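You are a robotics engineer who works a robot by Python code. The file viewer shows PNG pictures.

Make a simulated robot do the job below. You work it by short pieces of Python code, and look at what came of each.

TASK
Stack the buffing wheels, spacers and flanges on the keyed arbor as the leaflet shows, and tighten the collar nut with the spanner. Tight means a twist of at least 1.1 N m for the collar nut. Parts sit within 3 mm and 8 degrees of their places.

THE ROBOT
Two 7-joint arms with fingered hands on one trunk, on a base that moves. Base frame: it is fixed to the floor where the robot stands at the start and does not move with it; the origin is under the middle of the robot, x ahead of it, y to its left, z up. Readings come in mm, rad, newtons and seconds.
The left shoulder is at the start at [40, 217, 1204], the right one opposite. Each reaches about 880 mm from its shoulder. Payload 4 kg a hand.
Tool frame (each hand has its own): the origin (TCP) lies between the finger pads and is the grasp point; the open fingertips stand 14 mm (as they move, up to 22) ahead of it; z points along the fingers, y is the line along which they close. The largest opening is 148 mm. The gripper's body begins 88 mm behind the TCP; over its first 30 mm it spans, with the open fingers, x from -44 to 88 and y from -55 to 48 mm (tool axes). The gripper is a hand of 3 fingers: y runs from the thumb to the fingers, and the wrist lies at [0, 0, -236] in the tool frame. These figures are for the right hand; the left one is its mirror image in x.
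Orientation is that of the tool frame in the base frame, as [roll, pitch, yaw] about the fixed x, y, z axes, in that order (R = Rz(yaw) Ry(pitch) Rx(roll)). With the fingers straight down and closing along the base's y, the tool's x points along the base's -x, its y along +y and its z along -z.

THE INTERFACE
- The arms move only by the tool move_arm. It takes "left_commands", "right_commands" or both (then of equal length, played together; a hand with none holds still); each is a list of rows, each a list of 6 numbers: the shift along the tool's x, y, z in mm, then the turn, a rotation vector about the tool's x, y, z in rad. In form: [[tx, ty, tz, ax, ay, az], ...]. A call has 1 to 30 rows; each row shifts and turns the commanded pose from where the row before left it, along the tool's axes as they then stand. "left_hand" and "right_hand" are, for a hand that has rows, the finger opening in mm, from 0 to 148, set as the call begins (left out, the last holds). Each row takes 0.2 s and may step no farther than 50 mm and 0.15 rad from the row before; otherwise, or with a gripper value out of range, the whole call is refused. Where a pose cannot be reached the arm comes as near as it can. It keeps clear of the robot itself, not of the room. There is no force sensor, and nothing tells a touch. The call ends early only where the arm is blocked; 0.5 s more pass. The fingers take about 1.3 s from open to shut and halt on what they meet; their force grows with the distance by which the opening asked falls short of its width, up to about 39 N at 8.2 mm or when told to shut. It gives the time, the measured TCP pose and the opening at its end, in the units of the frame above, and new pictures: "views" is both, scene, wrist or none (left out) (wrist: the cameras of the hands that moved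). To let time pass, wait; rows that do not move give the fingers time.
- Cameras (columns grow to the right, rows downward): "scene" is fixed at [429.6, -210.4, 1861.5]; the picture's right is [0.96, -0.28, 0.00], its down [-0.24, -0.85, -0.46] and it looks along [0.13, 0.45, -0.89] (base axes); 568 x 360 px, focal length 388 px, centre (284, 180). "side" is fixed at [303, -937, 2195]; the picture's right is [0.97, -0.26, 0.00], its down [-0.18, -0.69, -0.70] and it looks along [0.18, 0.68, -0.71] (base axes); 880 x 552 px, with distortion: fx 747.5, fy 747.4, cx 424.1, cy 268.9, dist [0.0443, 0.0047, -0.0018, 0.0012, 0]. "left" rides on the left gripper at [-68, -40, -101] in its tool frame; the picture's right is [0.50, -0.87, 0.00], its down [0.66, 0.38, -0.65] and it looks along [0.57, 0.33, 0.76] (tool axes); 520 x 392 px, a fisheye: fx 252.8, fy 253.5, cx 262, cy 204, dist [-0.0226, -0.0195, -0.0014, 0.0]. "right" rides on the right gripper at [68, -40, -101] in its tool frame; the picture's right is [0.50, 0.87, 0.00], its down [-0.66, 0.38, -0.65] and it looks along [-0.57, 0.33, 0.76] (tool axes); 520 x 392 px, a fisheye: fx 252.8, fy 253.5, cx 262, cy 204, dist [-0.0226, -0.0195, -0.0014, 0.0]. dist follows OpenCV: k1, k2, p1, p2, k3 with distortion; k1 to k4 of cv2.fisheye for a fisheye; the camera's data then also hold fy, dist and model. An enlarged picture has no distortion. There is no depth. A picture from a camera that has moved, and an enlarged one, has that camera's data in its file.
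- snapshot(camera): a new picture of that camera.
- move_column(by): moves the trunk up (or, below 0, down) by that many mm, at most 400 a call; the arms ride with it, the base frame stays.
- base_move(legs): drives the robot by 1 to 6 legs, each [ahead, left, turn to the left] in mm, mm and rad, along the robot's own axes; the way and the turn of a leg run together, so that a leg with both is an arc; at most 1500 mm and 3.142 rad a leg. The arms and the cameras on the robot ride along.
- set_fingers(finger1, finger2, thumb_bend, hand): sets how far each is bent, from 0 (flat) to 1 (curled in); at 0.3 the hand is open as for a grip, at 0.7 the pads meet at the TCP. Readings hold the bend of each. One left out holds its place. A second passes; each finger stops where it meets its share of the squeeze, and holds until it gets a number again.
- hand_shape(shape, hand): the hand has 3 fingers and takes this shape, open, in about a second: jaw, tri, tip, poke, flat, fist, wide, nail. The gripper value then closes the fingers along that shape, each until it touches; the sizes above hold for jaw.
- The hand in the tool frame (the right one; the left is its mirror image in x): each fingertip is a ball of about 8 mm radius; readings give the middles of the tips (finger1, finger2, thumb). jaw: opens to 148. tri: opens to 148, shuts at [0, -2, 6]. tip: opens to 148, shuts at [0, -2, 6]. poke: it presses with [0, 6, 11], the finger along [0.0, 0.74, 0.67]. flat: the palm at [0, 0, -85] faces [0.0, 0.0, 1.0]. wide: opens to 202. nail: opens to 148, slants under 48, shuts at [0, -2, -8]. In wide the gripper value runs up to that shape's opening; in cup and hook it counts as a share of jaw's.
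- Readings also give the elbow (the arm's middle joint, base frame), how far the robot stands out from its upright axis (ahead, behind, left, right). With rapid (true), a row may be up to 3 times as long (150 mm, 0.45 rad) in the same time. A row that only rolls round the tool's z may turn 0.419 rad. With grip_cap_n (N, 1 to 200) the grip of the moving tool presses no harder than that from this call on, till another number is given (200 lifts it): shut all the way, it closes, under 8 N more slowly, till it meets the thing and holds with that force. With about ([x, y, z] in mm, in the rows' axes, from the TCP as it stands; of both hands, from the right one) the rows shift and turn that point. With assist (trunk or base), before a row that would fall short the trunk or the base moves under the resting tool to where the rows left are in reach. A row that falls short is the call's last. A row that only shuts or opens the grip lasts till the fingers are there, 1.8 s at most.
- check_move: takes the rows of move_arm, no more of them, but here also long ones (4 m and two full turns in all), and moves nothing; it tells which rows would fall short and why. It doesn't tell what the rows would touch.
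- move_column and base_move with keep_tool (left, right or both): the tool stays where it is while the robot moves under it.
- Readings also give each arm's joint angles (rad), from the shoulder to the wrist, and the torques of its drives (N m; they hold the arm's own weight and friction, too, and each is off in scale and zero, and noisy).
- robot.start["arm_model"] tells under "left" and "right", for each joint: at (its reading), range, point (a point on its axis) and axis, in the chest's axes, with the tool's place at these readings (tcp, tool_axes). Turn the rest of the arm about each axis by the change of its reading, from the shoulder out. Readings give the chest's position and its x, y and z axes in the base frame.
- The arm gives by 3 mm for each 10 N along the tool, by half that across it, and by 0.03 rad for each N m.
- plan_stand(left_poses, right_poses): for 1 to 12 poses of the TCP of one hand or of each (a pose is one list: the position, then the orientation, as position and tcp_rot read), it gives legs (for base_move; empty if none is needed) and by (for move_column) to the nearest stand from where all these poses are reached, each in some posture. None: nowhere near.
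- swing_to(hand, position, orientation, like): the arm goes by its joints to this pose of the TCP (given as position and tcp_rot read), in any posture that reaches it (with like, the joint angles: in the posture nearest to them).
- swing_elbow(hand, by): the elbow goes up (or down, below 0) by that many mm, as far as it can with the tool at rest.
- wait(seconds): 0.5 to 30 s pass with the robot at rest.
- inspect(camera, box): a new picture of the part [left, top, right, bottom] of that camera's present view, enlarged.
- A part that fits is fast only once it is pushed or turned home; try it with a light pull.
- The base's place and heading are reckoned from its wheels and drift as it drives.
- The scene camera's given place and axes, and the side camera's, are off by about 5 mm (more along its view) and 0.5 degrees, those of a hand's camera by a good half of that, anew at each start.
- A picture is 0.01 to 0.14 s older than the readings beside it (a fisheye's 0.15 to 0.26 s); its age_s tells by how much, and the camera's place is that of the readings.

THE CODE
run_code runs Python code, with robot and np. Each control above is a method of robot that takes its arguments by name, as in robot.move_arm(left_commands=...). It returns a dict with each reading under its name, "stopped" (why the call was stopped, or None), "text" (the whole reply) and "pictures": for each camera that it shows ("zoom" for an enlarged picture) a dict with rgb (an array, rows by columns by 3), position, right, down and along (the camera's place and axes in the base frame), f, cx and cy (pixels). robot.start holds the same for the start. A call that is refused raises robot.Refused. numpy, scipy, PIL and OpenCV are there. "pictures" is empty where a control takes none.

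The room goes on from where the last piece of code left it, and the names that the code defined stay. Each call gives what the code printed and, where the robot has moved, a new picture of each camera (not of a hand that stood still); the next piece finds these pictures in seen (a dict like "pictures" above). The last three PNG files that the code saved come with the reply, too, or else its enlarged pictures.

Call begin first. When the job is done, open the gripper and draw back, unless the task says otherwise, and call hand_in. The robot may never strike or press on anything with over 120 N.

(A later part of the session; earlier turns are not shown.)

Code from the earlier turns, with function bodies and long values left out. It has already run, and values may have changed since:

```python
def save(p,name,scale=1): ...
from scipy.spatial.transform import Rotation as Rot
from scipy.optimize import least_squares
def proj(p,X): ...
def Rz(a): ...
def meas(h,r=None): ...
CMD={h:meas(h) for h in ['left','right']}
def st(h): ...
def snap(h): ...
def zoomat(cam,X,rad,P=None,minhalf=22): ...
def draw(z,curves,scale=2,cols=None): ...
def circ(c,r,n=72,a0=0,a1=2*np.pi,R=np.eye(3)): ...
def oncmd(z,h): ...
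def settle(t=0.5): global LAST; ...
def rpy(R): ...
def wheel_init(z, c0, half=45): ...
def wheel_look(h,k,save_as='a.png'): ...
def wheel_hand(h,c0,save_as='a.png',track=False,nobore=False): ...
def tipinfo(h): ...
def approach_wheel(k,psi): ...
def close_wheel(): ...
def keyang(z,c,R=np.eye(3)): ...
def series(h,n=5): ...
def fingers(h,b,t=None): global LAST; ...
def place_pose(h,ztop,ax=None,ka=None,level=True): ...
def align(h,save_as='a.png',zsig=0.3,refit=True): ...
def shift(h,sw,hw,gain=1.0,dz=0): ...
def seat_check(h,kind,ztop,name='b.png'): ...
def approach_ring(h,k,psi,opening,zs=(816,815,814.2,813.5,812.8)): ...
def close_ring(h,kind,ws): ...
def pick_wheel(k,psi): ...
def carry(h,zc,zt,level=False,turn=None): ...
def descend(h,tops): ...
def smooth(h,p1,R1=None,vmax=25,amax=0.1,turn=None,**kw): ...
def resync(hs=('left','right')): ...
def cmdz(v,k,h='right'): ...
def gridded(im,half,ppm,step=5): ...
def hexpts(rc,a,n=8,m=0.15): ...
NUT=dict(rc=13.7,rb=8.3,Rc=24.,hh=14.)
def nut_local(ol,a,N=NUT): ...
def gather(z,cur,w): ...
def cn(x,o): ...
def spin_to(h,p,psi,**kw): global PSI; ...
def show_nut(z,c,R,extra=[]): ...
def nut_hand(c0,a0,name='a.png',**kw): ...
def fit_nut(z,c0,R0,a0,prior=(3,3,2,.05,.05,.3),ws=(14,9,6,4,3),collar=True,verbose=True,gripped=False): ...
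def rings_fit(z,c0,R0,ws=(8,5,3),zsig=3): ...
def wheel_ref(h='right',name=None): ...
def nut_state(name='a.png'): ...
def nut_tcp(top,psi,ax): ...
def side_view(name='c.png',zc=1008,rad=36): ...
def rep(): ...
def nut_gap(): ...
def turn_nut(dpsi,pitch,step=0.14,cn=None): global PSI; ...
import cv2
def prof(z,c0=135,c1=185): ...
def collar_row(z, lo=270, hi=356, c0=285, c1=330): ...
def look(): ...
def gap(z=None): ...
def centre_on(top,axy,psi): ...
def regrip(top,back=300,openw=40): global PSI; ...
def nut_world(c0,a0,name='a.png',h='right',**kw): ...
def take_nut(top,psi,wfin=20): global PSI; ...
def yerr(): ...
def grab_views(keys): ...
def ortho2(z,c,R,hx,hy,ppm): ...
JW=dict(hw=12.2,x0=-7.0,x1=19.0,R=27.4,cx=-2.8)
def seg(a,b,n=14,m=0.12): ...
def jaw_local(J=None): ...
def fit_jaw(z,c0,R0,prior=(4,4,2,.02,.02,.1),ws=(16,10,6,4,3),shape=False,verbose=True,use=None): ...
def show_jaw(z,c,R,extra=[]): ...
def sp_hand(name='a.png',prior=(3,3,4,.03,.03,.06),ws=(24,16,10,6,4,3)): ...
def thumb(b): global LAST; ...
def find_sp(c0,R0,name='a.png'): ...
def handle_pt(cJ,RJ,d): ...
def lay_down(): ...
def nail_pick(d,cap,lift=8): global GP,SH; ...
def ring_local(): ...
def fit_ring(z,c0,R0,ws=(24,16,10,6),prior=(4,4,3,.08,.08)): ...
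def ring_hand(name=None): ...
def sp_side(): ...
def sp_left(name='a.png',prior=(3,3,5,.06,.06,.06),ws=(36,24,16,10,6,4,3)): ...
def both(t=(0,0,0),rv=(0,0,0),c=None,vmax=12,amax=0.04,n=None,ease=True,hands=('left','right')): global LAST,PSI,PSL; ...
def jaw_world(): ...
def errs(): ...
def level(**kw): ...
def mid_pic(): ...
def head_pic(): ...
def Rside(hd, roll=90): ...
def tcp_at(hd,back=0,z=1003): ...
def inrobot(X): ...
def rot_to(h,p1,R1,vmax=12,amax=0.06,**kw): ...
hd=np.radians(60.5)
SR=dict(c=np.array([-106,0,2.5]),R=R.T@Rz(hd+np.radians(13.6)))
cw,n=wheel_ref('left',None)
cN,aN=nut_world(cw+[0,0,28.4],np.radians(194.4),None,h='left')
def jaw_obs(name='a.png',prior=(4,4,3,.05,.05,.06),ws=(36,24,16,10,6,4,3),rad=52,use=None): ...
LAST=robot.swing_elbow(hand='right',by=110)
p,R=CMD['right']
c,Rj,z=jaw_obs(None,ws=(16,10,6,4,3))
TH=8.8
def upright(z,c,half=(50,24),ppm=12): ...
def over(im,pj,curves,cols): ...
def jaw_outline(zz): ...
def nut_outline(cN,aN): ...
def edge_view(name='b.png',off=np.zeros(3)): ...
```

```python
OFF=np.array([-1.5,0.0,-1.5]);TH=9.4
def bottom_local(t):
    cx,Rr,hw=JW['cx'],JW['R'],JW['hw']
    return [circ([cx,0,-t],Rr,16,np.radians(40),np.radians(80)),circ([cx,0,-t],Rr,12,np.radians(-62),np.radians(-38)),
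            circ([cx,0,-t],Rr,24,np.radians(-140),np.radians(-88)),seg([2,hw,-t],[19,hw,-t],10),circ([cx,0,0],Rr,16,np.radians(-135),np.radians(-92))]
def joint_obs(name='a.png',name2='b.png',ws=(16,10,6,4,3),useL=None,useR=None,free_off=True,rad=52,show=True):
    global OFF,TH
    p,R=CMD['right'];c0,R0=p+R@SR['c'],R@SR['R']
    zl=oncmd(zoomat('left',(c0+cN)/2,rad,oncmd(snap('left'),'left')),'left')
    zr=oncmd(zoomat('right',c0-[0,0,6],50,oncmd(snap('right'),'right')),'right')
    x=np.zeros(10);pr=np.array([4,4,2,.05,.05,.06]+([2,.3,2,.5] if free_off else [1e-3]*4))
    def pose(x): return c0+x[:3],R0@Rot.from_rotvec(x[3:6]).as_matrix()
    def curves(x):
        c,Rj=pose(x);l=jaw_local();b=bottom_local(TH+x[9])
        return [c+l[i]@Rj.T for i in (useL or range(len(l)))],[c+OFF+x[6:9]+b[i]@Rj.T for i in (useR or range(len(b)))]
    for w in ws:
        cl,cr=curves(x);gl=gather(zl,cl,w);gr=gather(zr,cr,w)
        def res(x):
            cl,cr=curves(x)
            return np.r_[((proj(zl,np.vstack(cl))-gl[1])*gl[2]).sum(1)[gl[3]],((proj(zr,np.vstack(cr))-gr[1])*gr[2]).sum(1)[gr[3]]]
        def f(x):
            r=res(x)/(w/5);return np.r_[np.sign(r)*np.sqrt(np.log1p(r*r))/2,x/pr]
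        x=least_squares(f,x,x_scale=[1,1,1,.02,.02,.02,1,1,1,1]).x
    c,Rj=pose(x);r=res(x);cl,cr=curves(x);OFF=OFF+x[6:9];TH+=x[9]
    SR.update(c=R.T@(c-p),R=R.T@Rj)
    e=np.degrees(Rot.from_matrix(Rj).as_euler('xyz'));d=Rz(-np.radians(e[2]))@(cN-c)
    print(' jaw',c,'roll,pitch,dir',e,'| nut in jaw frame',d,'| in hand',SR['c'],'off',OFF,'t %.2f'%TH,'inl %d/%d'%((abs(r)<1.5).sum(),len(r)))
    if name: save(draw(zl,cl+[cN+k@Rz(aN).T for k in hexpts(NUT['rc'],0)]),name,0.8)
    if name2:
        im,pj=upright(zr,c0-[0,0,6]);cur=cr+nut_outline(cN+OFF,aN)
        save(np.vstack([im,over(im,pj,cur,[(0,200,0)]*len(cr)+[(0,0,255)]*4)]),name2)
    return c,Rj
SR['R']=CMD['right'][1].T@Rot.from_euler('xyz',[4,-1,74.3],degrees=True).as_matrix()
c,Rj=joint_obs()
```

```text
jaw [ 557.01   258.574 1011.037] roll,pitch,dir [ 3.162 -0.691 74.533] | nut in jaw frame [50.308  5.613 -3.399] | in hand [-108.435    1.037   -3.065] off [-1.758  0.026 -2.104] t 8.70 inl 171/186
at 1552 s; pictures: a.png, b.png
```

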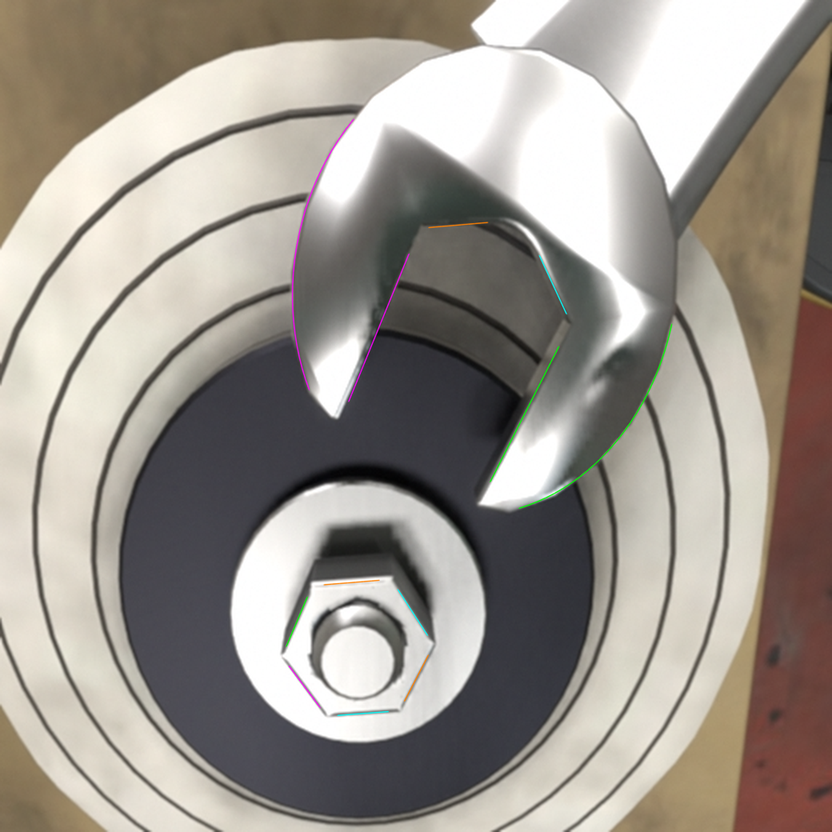

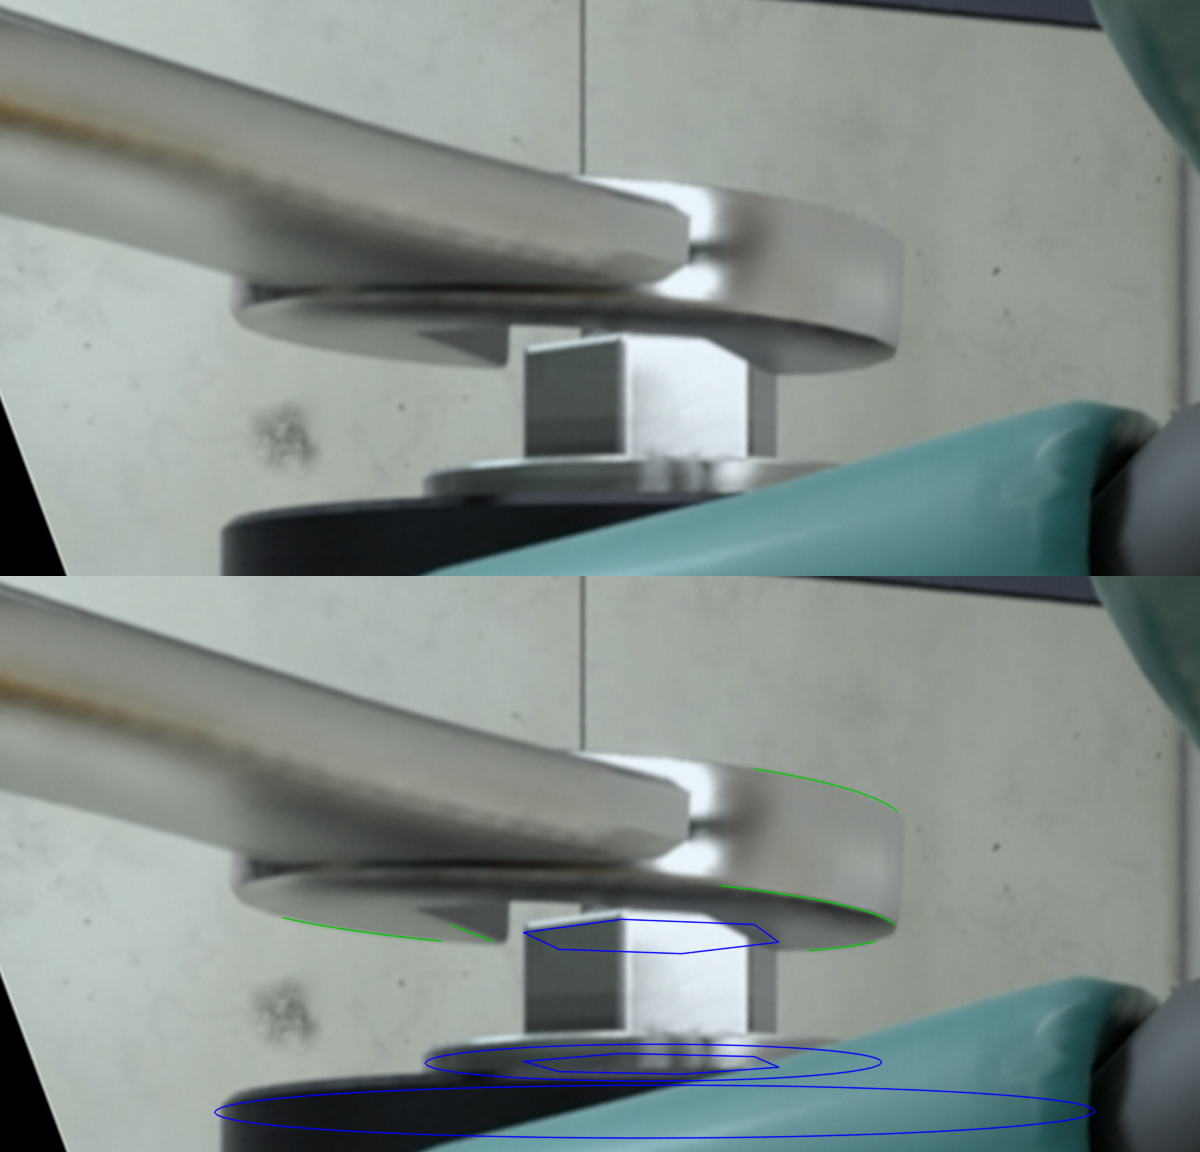

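```python
JD=np.radians(74.7)
def jaw_to(back,dz=-1.5,lat=0.0,jd=None,vmax=4,amax=0.02):
    jd=JD if jd is None else jd
    Rt=Rz(jd)@SR['R'].T;ct=cN+Rz(jd)@[-back,lat,dz]
    rot_to('right',ct-Rt@SR['c'],Rt,vmax=vmax,amax=amax);settle()
jaw_to(44,dz=0);c,Rj=joint_obs(None,None,free_off=False)
jaw_to(32);c,Rj=joint_obs(rad=42);st('right');print(LAST['right_elbow'],LAST['right_joint torques'])
```

```text
jaw [ 553.906  266.403 1007.559] roll,pitch,dir [-0.029 -0.106 73.692] | nut in jaw frame [43.578  1.173  0.078] | in hand [-108.929    0.941   -3.355] off [-1.758  0.026 -2.104] t 8.70 inl 164/186
 jaw [ 556.909  277.671 1006.202] roll,pitch,dir [ 0.005  0.116 74.279] | nut in jaw frame [31.928  0.565  1.436] | in hand [-109.071    0.988   -3.664] off [-2.38   0.021 -2.104] t 8.68 inl 151/186
right p [ 502.6  185.  1005.5] yaw 65.2 err [0.64  1.616 0.468] rot err(deg) [ 0.162 -0.207 -0.376] grip 13.7 q [1.532, 0.391, -1.541, 1.511, -0.529, 1.463, 1.175] chest z 1032.3
[630.2, -198.2, 1020.5] [18.2, -0.08, 7.25, 0.34, 1.48, 0.41, 0.11]
at 1556 s; pictures: scene, right, side, a.png, b.png
```

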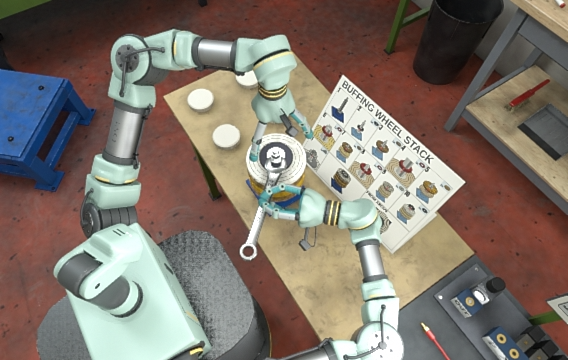

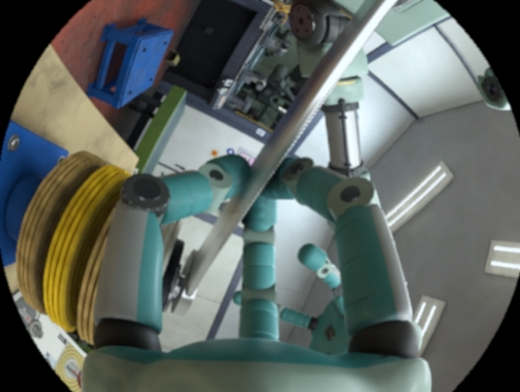

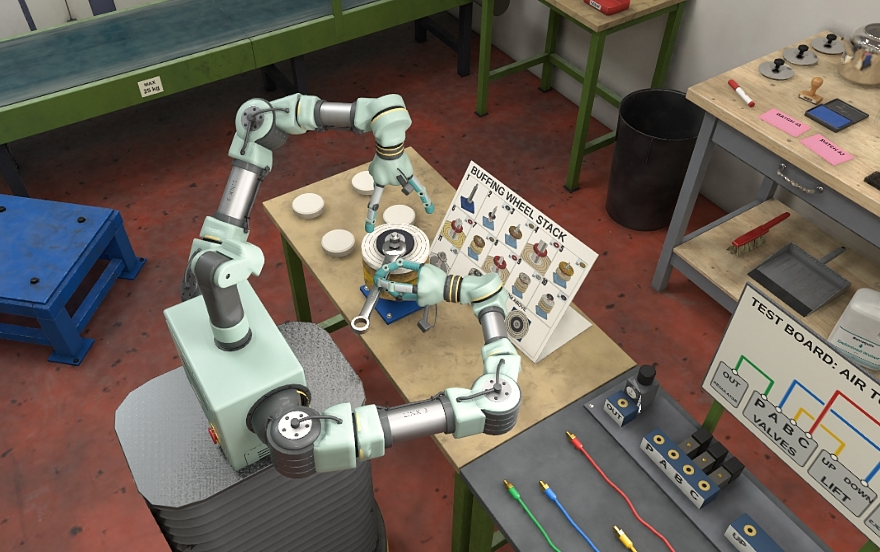

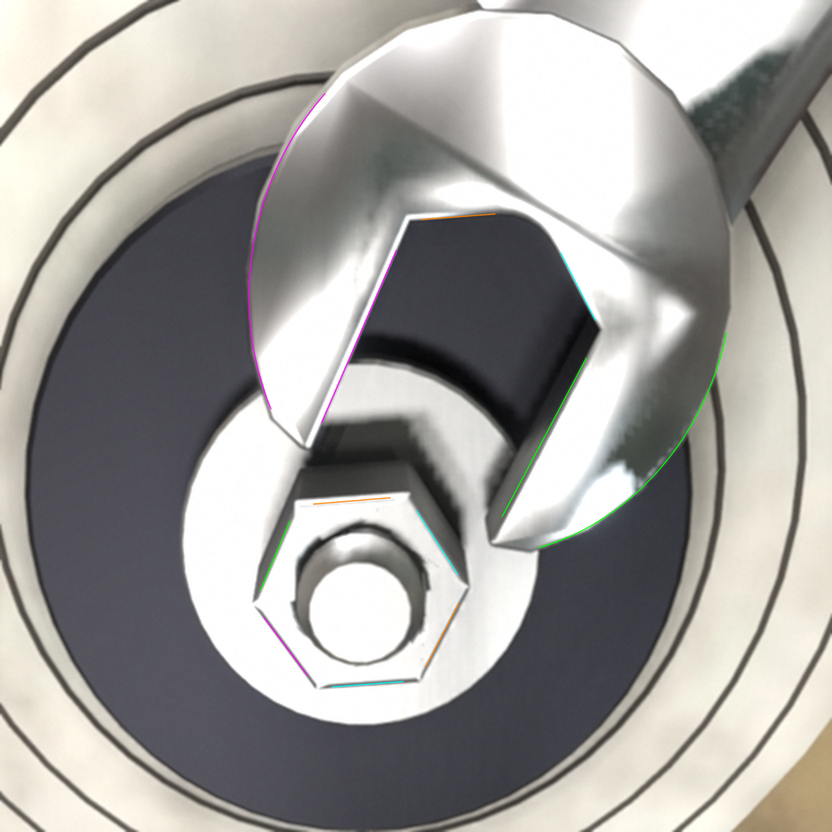

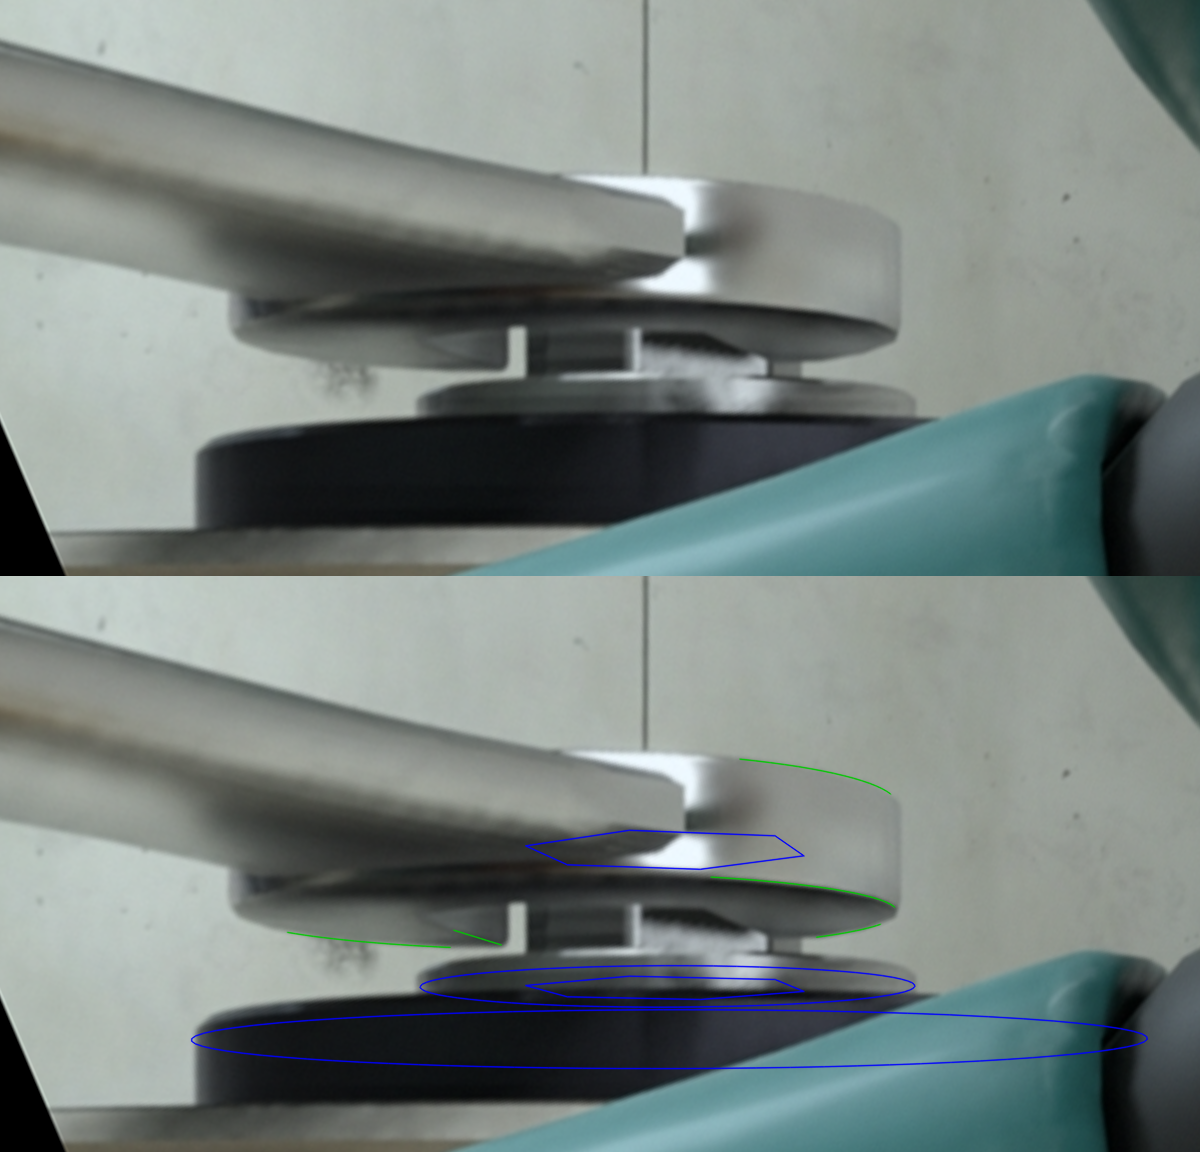

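```python
def lobs(name='a.png',rad=42):
    return jaw_obs(name,prior=(2,2,.2,.003,.003,.04),ws=(12,8,5,3,3),rad=rad,use=[0,1,2,3,4,5])
jaw_to(28.5,vmax=1.5);c,Rj,z=lobs(None);print('   ',LAST['right_joint torques'])
jaw_to(27,vmax=1);c,Rj,z=lobs('b.png');print('   ',LAST['right_joint torques'])
def slide(d,lat=0,vmax=1.5):
    both(Rz(JD)@[d,lat,0],vmax=vmax,hands=('right',));settle()
d=Rz(-JD)@(cN-c)
slide(4,np.clip(d[1],-.5,.5));c,Rj,z=lobs();print('   ',LAST['right_joint torques'],meas('right')[0]-CMD['right'][0])
```

```text
jaw [ 557.788  280.716 1006.063] roll,pitch,dir [-0.009  0.006 74.849] | nut in jaw frame [28.762  0.299  1.574] | in hand [-108.897    0.891   -4.081]
    [19.05, -0.93, 7.24, 0.52, 1.46, 0.47, 0.08]
 jaw [ 557.528  281.935 1006.097] roll,pitch,dir [ 0.008  0.005 74.451] | nut in jaw frame [27.656 -0.079  1.54 ] | in hand [-108.214    0.855   -4.03 ]
    [18.76, -0.26, 7.25, 0.29, 1.44, 0.47, 0.11]
 jaw [ 558.796  285.983 1006.034] roll,pitch,dir [ 0.009  0.011 74.299] | nut in jaw frame [23.415  0.12   1.603] | in hand [-108.439    0.797   -3.932]
    [19.25, -0.58, 6.83, 0.27, 1.46, 0.48, 0.14] [ 0.252  1.373 -0.919]
at 1561 s; pictures: scene, right, side, b.png, a.png
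```

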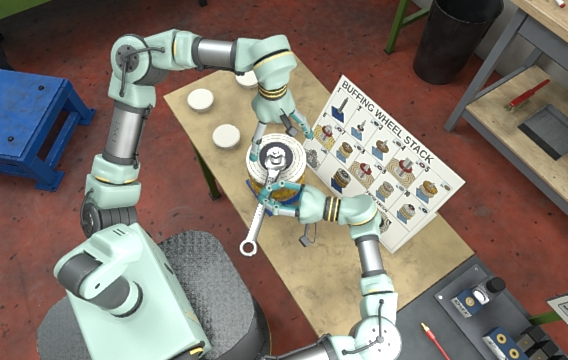

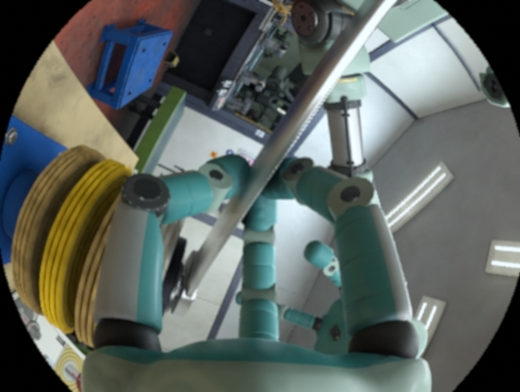

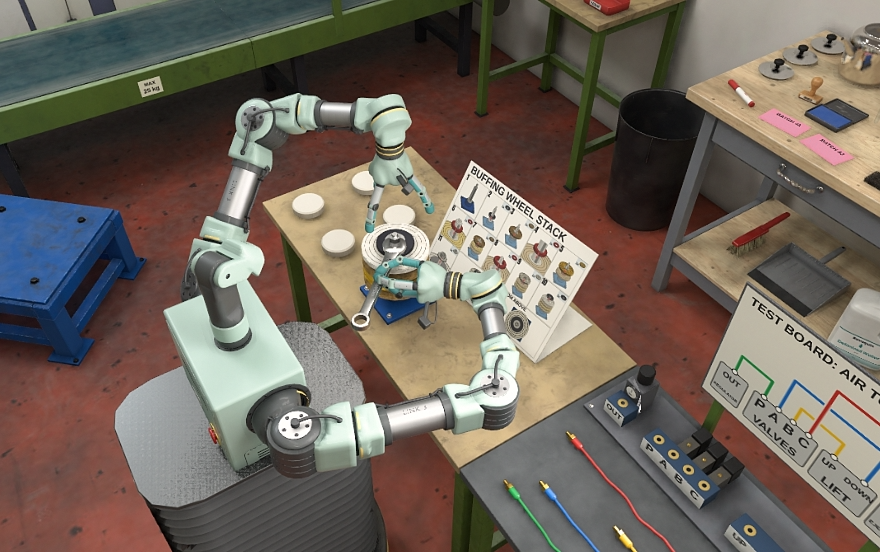

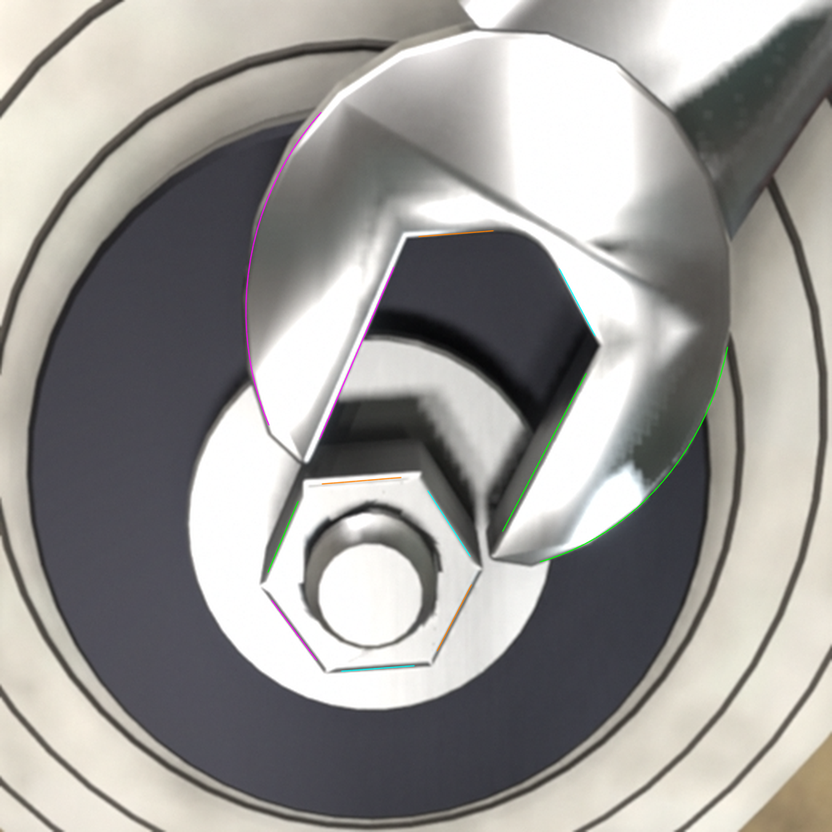

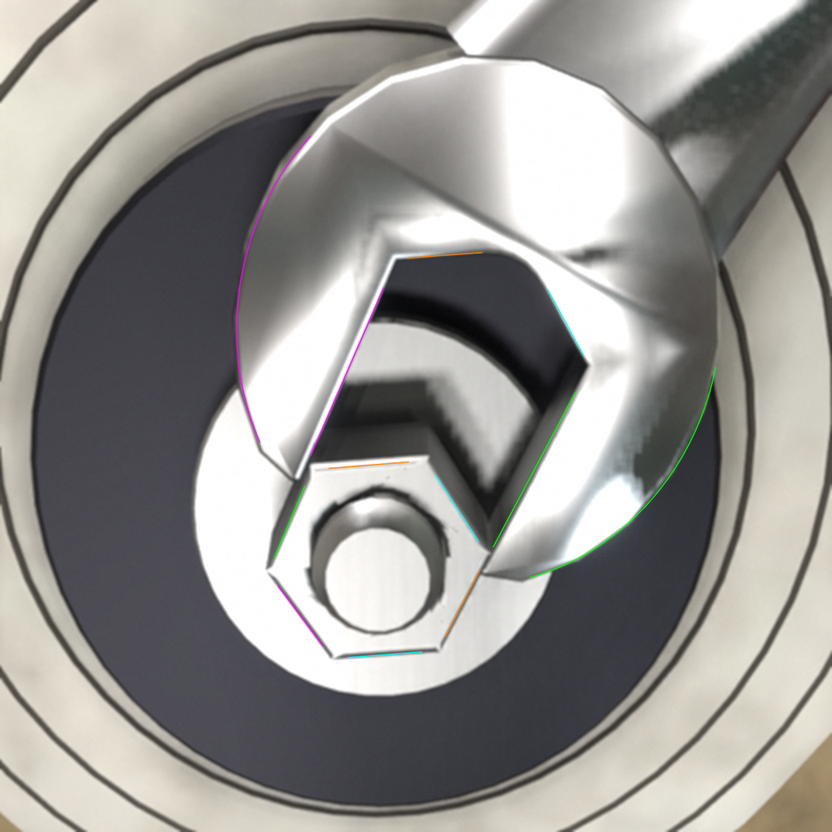

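```python
for step in (6,6,6,3.5):
    c0=c.copy();slide(step);
    p,R=CMD['right'];c,Rj,z=lobs();print('   ',LAST['right_joint torques'],meas('right')[0]-CMD['right'][0])
    if (Rz(-JD)@(c-c0))[0]<step-1.6: print('lagging');break
zr=edge_view(off=OFF+[0,0,0])
```

```text
jaw [ 560.606  292.475 1006.013] roll,pitch,dir [ 0.016  0.024 73.8  ] | nut in jaw frame [16.674  0.251  1.624] | in hand [-109.167    0.782   -3.799]
    [18.62, -0.92, 7.03, 0.14, 1.44, 0.51, 0.06] [0.968 2.285 0.881]
 jaw [ 561.816  297.446 1005.966] roll,pitch,dir [ 0.019  0.028 76.842] | nut in jaw frame [11.549 -0.587  1.671] | in hand [-108.27     0.734   -3.851]
    [18.6, -1.31, 6.87, 0.23, 1.4, 0.58, -0.01] [-0.115  1.098  0.781]
 jaw [ 563.653  303.496 1005.944] roll,pitch,dir [ 0.052  0.008 74.951] | nut in jaw frame [ 5.242 -0.002  1.694] | in hand [-108.622    0.705   -3.951]
    [19.01, -0.69, 7.12, 0.21, 1.48, 0.47, 0.1] [0.802 1.311 0.881]
 jaw [ 564.493  305.902 1005.911] roll,pitch,dir [ 0.095 -0.025 74.992] | nut in jaw frame [2.701 0.182 1.726] | in hand [-107.726    0.653   -4.33 ]
    [19.24, -0.37, 7.04, -0.35, 1.39, 0.1, 0.04] [ 1.078  0.235 -0.919]
at 1568 s; pictures: scene, right, side, a.png, b.png
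```

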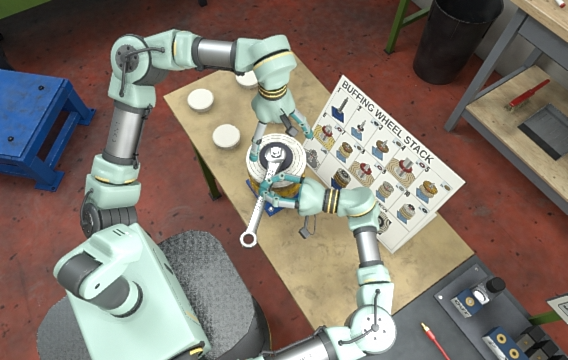

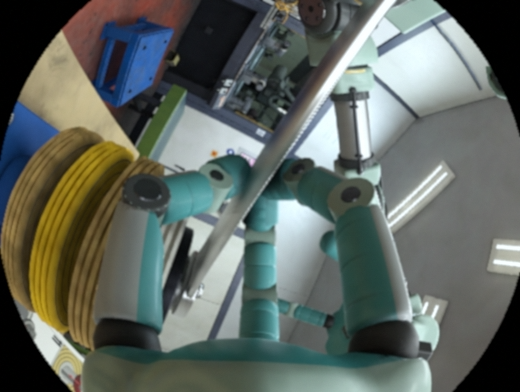

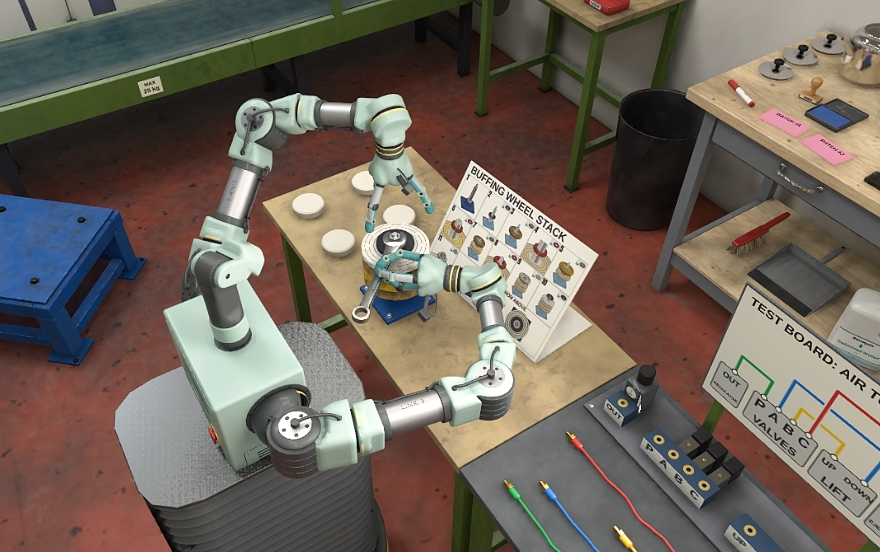

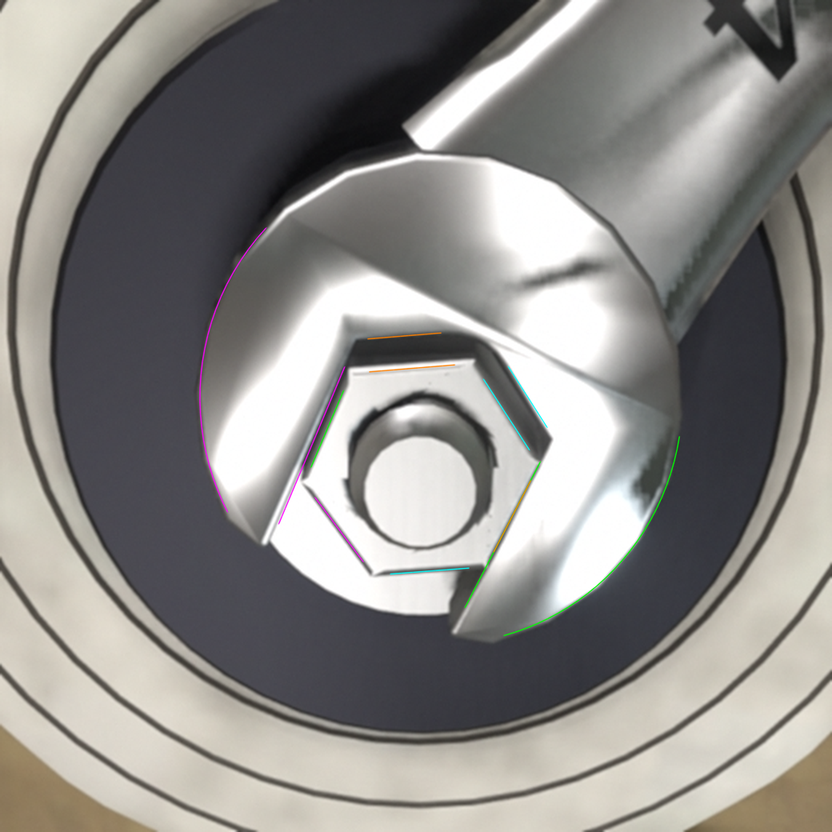

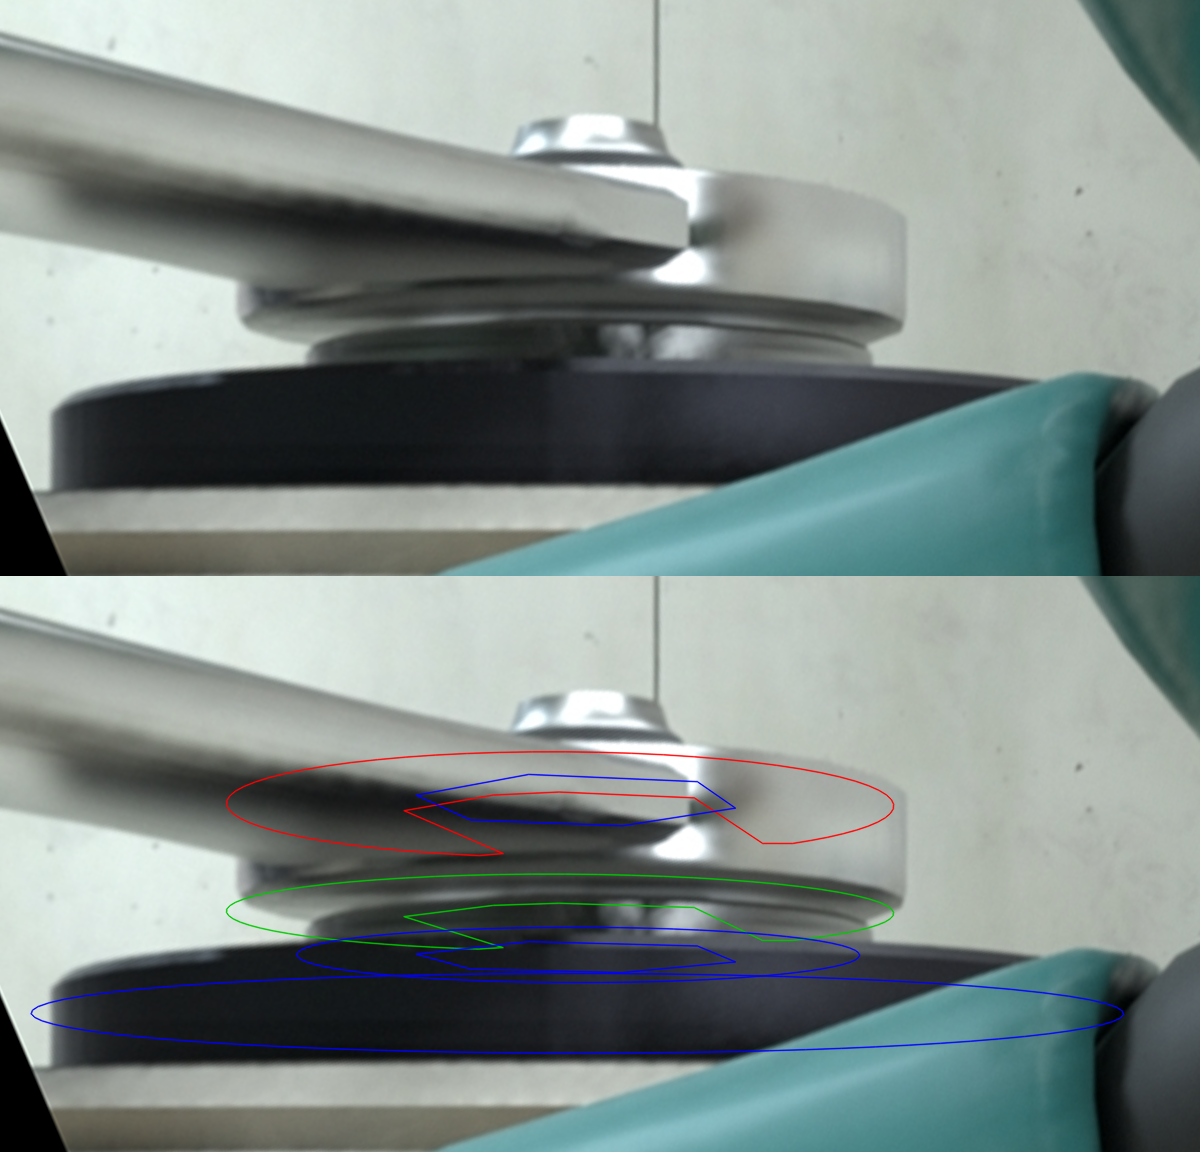

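```python
def jac(h,r=None):
    r=r or LAST;m=robot.start['arm_model'][h];q=np.array(r[h+'_joint angles'])-np.array(m['at'])
    Q=np.eye(3);t=np.zeros(3);ax=[];pt=[]
    for i in range(7):
        a=Q@np.array(m['axis'][i]);o=Q@np.array(m['point'][i])+t;ax.append(a);pt.append(o)
        Ri=Rot.from_rotvec(a/np.linalg.norm(a)*q[i]).as_matrix();Q=Ri@Q;t=Ri@(t-o)+o
    tcp=Q@np.array(m['tcp'])+t
    A=np.array(r['chest axes']).T;c=np.array(r['chest position'])
    ax=[A@a for a in ax];pt=[A@o+c for o in pt];tcp=A@tcp+c
    return np.array(ax),np.array(pt),tcp
ax_,pt_,tcp_=jac('right');print(tcp_,meas('right')[0]);print(np.round(ax_,2))
def tq(n=3):
    T=[]
    for k in range(n): settle(0.5);T.append(LAST['right_joint torques'])
    return np.array(T)
T=tq();print(T)
slide(1.2);c,Rj,z=lobs(None);T=tq();print(T.mean(0),meas('right')[0]-CMD['right'][0])
```

```text
[ 506.888  210.74  1007.424] [ 511.1  213.1 1003.9]
[[ 0.28 -0.96 -0.  ]
 [-0.04 -0.01 -1.  ]
 [ 1.   -0.01 -0.04]
 [ 0.04 -0.02  1.  ]
 [ 0.2   0.98  0.01]
 [-0.32  0.56  0.76]
 [-0.88  0.47 -0.06]]
[[19.23 -0.57  7.15 -0.48  1.41  0.09  0.09]
 [19.33 -0.19  6.97 -0.58  1.45  0.11  0.03]
 [18.86 -0.86  6.81 -0.1   1.42  0.07  0.1 ]]
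 jaw [ 564.708  306.558 1005.807] roll,pitch,dir [ 0.109 -0.039 73.488] | nut in jaw frame [2.005 0.272 1.831] | in hand [-107.236    0.541   -4.47 ]
[19.443 -0.653  7.243 -1.59   1.41  -0.767  0.053] [ 0.962 -0.623 -0.319]
at 1572 s; pictures: scene, side, 2814_zoom.png
```

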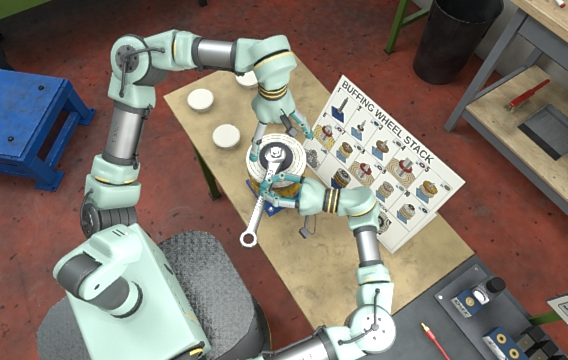

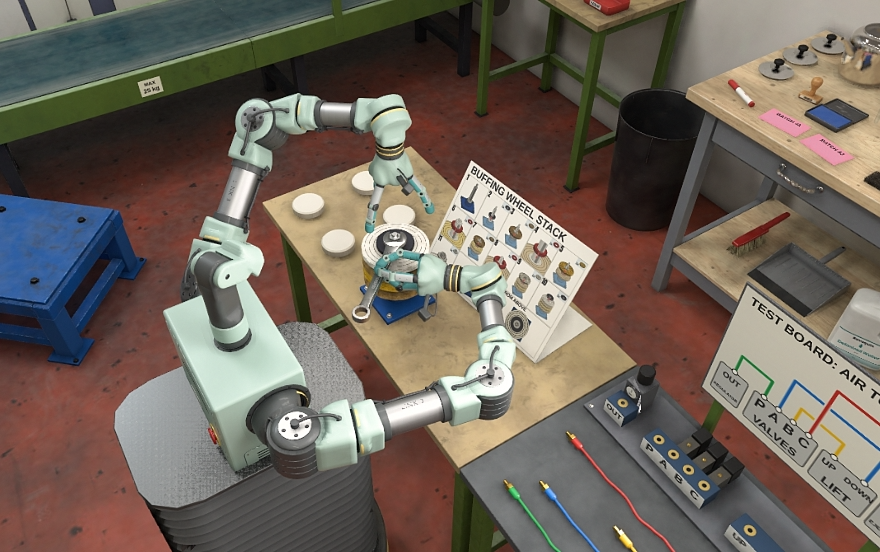

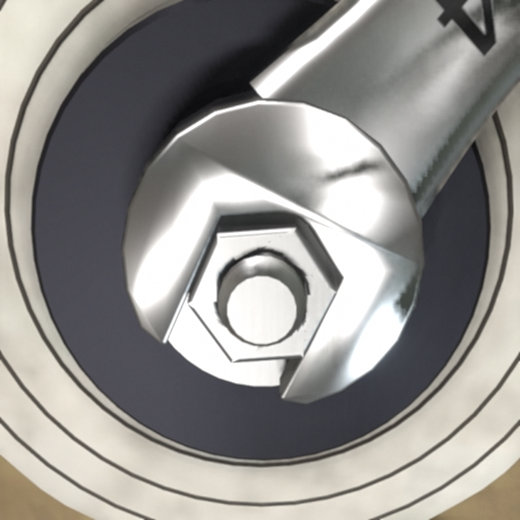

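```python
T0=np.array([19.0,-0.65,7.1,0.25,1.45,0.48,0.10]);SIG=np.array([1.0,0.45,0.5,0.22,0.1,0.08,0.05])
def wrench(T,T0=T0):
    ax,pt,tcp=jac('right');A=np.array([np.r_[np.cross(a,tcp-o)/1000,a] for a,o in zip(ax,pt)])
    P=np.diag(1/np.array([50,50,3,.2,.2,.15]));Aw=A/SIG[:,None]
    C=np.linalg.inv(Aw.T@Aw+P.T@P);w=C@Aw.T@((T-T0)/SIG)
    r=(CMD['right'][0]-cN)/1000;g=np.array([-r[1],r[0],0,0,0,1]);u=-r[:2]/np.linalg.norm(r[:2])
    return -g@w,np.sqrt(g@C@g),w[:2]@u,w
def nut_angle(a0,name=None):
    z=oncmd(zoomat('left',cN,26,oncmd(snap('left'),'left')),'left')
    x=np.zeros(3);loc=hexpts(NUT['rc'],0);L=np.vstack(loc)
    for w in (8,5,3,3):
        R=Rz(a0+x[2]);c=cN+[x[0],x[1],0];P,p,n,ok=gather(z,[c+k@R.T for k in loc],w)
        def f(x):
            r=((proj(z,L@Rz(a0+x[2]).T+cN+[x[0],x[1],0])-p)*n).sum(1)[ok]/(w/4);return np.r_[np.sign(r)*np.sqrt(np.log1p(r*r))/2,x/[1,1,.2]]
        x=least_squares(f,x,x_scale=[1,1,.02]).x
    if name: save(draw(z,[cN+[x[0],x[1],0]+k@Rz(a0+x[2]).T for k in loc]),name,0.7)
    return a0+x[2]
slide(-0.7);T=tq(2).mean(0);print(T,wrench(T))
aC=nut_angle(aN);print('nut',np.degrees(aC));TURN=0;LOG=[]
def turn(deg,name='a.png'):
    global TURN,aC,JD
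    both(rv=[0,0,-np.radians(deg)],c=cN,amax=0.012,hands=('right',));TURN+=deg;JD-=np.radians(deg)
    T=tq(2).mean(0);M,s,Fa,w=wrench(T)
    p,R=CMD['right'];a_prev=aC
    c,Rj,z=lobs(name);aC=nut_angle(aC-np.radians(max(0,deg))*0.5)
    print('TURN %.1f  nut %.1f  twist %.2f +-%.2f  axial %.1f N'%(TURN,np.degrees(aC),M,s,Fa),T,LAST['right_fingertips']);LOG.append((TURN,np.degrees(aC),M));return M
for k in range(4):
    M=turn(2)
    if M>0.9: break
```

```text
[19.12  -0.72   7.435 -1.335  1.405 -0.39   0.04 ] (np.float64(-0.0893258743792461), np.float64(0.16898277062205513), np.float64(4.812256405592182), array([ 2.823,  3.927,  0.169,  0.041, -0.035,  0.036]))
nut 194.31045018922964
 jaw [ 564.349  306.484 1005.741] roll,pitch,dir [ 0.124 -0.062 72.087] | nut in jaw frame [2.178 0.003 1.897] | in hand [-107.699    0.495   -4.106]
TURN 2.0  nut 194.2  twist 0.31 +-0.17  axial 3.1 N [19.1   -1.03   7.445 -0.04   1.48  -0.235  0.045] [[5.7, 4.9, 2.4], [-5.0, 4.4, 1.7], [0.1, -12.2, 4.2]]
 jaw [ 564.091  306.886 1005.734] roll,pitch,dir [ 0.151 -0.091 71.188] | nut in jaw frame [ 1.88  -0.338  1.904] | in hand [-107.92     0.507   -3.747]
TURN 4.0  nut 193.6  twist 0.56 +-0.16  axial 4.0 N [18.745 -2.365  7.305  0.2    1.455 -0.39   0.065] [[5.7, 4.9, 2.4], [-5.0, 4.4, 1.7], [0.1, -12.2, 4.2]]
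 jaw [ 563.979  306.772 1005.676] roll,pitch,dir [ 0.168 -0.117 69.831] | nut in jaw frame [ 2.034 -0.359  1.961] | in hand [-107.767    0.448   -3.782]
TURN 6.0  nut 192.2  twist 0.66 +-0.16  axial 2.3 N [18.45  -3.035  7.16   0.935  1.425 -0.04   0.09 ] [[5.7, 4.9, 2.4], [-5.0, 4.4, 1.7], [0.1, -12.2, 4.2]]
 jaw [ 563.807  307.115 1005.591] roll,pitch,dir [ 0.191 -0.153 69.403] | nut in jaw frame [ 1.776 -0.625  2.046] | in hand [-107.949    0.378   -3.508]
TURN 8.0  nut 190.5  twist 0.78 +-0.16  axial 3.3 N [18.33  -3.26   7.775  0.77   1.435 -0.275  0.065] [[5.7, 4.9, 2.4], [-5.0, 4.4, 1.7], [0.1, -12.2, 4.2]]
at 1584 s; pictures: scene, right, side, a.png
```

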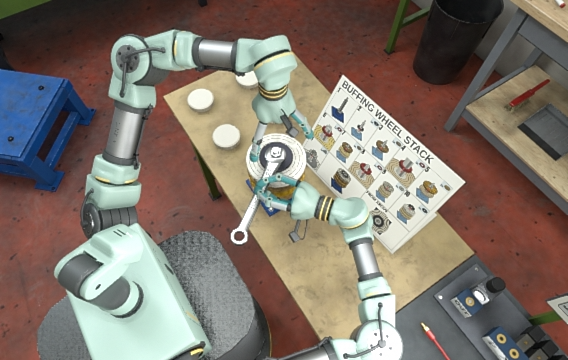

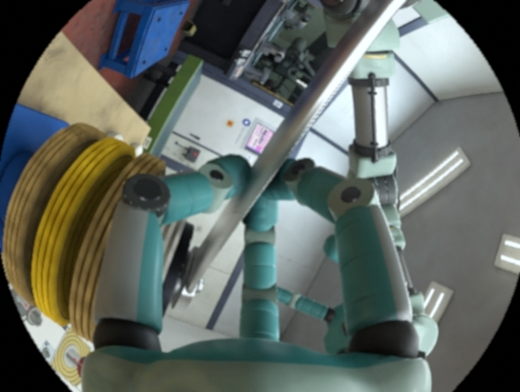

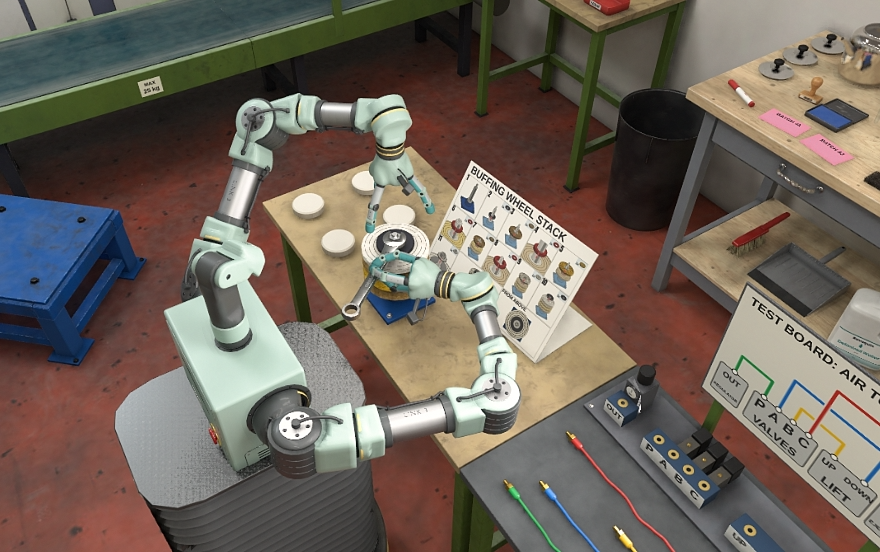

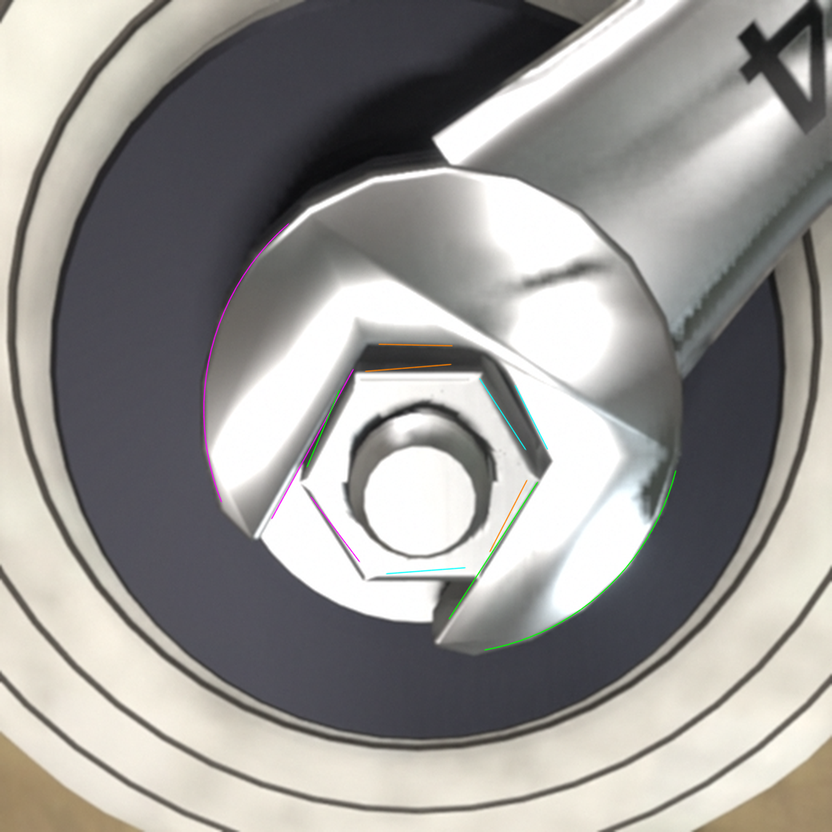

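```python
for k in range(8):
    M=turn(2.5)
    if M>1.62 or SR['c'][2]<-7.5: break
print(LAST['right_elbow'],LAST['chest position']);st('right')
p,R=CMD['right'];z=zoomat('scene',p,45,minhalf=10);save(z['rgb'],'b.png',1.3)
```

```text
jaw [ 563.625  307.216 1005.509] roll,pitch,dir [ 0.227 -0.192 67.474] | nut in jaw frame [ 1.772 -0.772  2.128] | in hand [-107.911    0.303   -3.38 ]
TURN 10.5  nut 188.8  twist 0.95 +-0.16  axial 2.2 N [17.98  -3.94   7.3    1.37   1.34  -0.095  0.08 ] [[5.7, 4.9, 2.4], [-5.0, 4.4, 1.7], [0.1, -12.2, 4.2]]
 jaw [ 563.489  307.678 1005.446] roll,pitch,dir [ 0.255 -0.233 65.237] | nut in jaw frame [ 1.438 -1.019  2.191] | in hand [-108.161    0.257   -3.056]
TURN 13.0  nut 186.6  twist 1.27 +-0.16  axial 3.5 N [17.71  -4.425  7.66   1.315  1.345 -0.475  0.035] [[5.7, 4.9, 2.4], [-5.0, 4.4, 1.7], [0.1, -12.2, 4.2]]
 jaw [ 563.235  307.787 1005.436] roll,pitch,dir [ 0.319 -0.282 62.952] | nut in jaw frame [ 1.497 -1.237  2.201] | in hand [-108.041    0.258   -2.869]
TURN 15.5  nut 184.3  twist 1.41 +-0.16  axial 1.7 N [17.61  -5.165  7.665  2.14   1.24  -0.115  0.075] [[5.7, 4.9, 2.4], [-5.0, 4.4, 1.7], [0.1, -12.2, 4.2]]
 jaw [ 563.029  308.148 1005.406] roll,pitch,dir [ 0.363 -0.332 60.66 ] | nut in jaw frame [ 1.33  -1.533  2.231] | in hand [-108.112    0.246   -2.543]
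TURN 18.0  nut 182.1  twist 1.69 +-0.16  axial 1.9 N [17.41  -5.865  7.915  2.305  1.185 -0.21   0.105] [[5.7, 4.9, 2.4], [-5.0, 4.4, 1.7], [0.1, -12.2, 4.2]]
[629.8, -219.7, 1017.2] [170.7, 5.3, 1031.7]
right p [ 489.   230.1 1004.9] yaw 47.2 err [ 5.583 -4.861  0.081] rot err(deg) [-0.261 -0.421 -0.296] grip 13.9 q [1.524, 0.443, -1.536, 1.778, -0.384, 0.834, 1.456] chest z 1031.7
at 1594 s; pictures: scene, right, side, a.png, b.png
```

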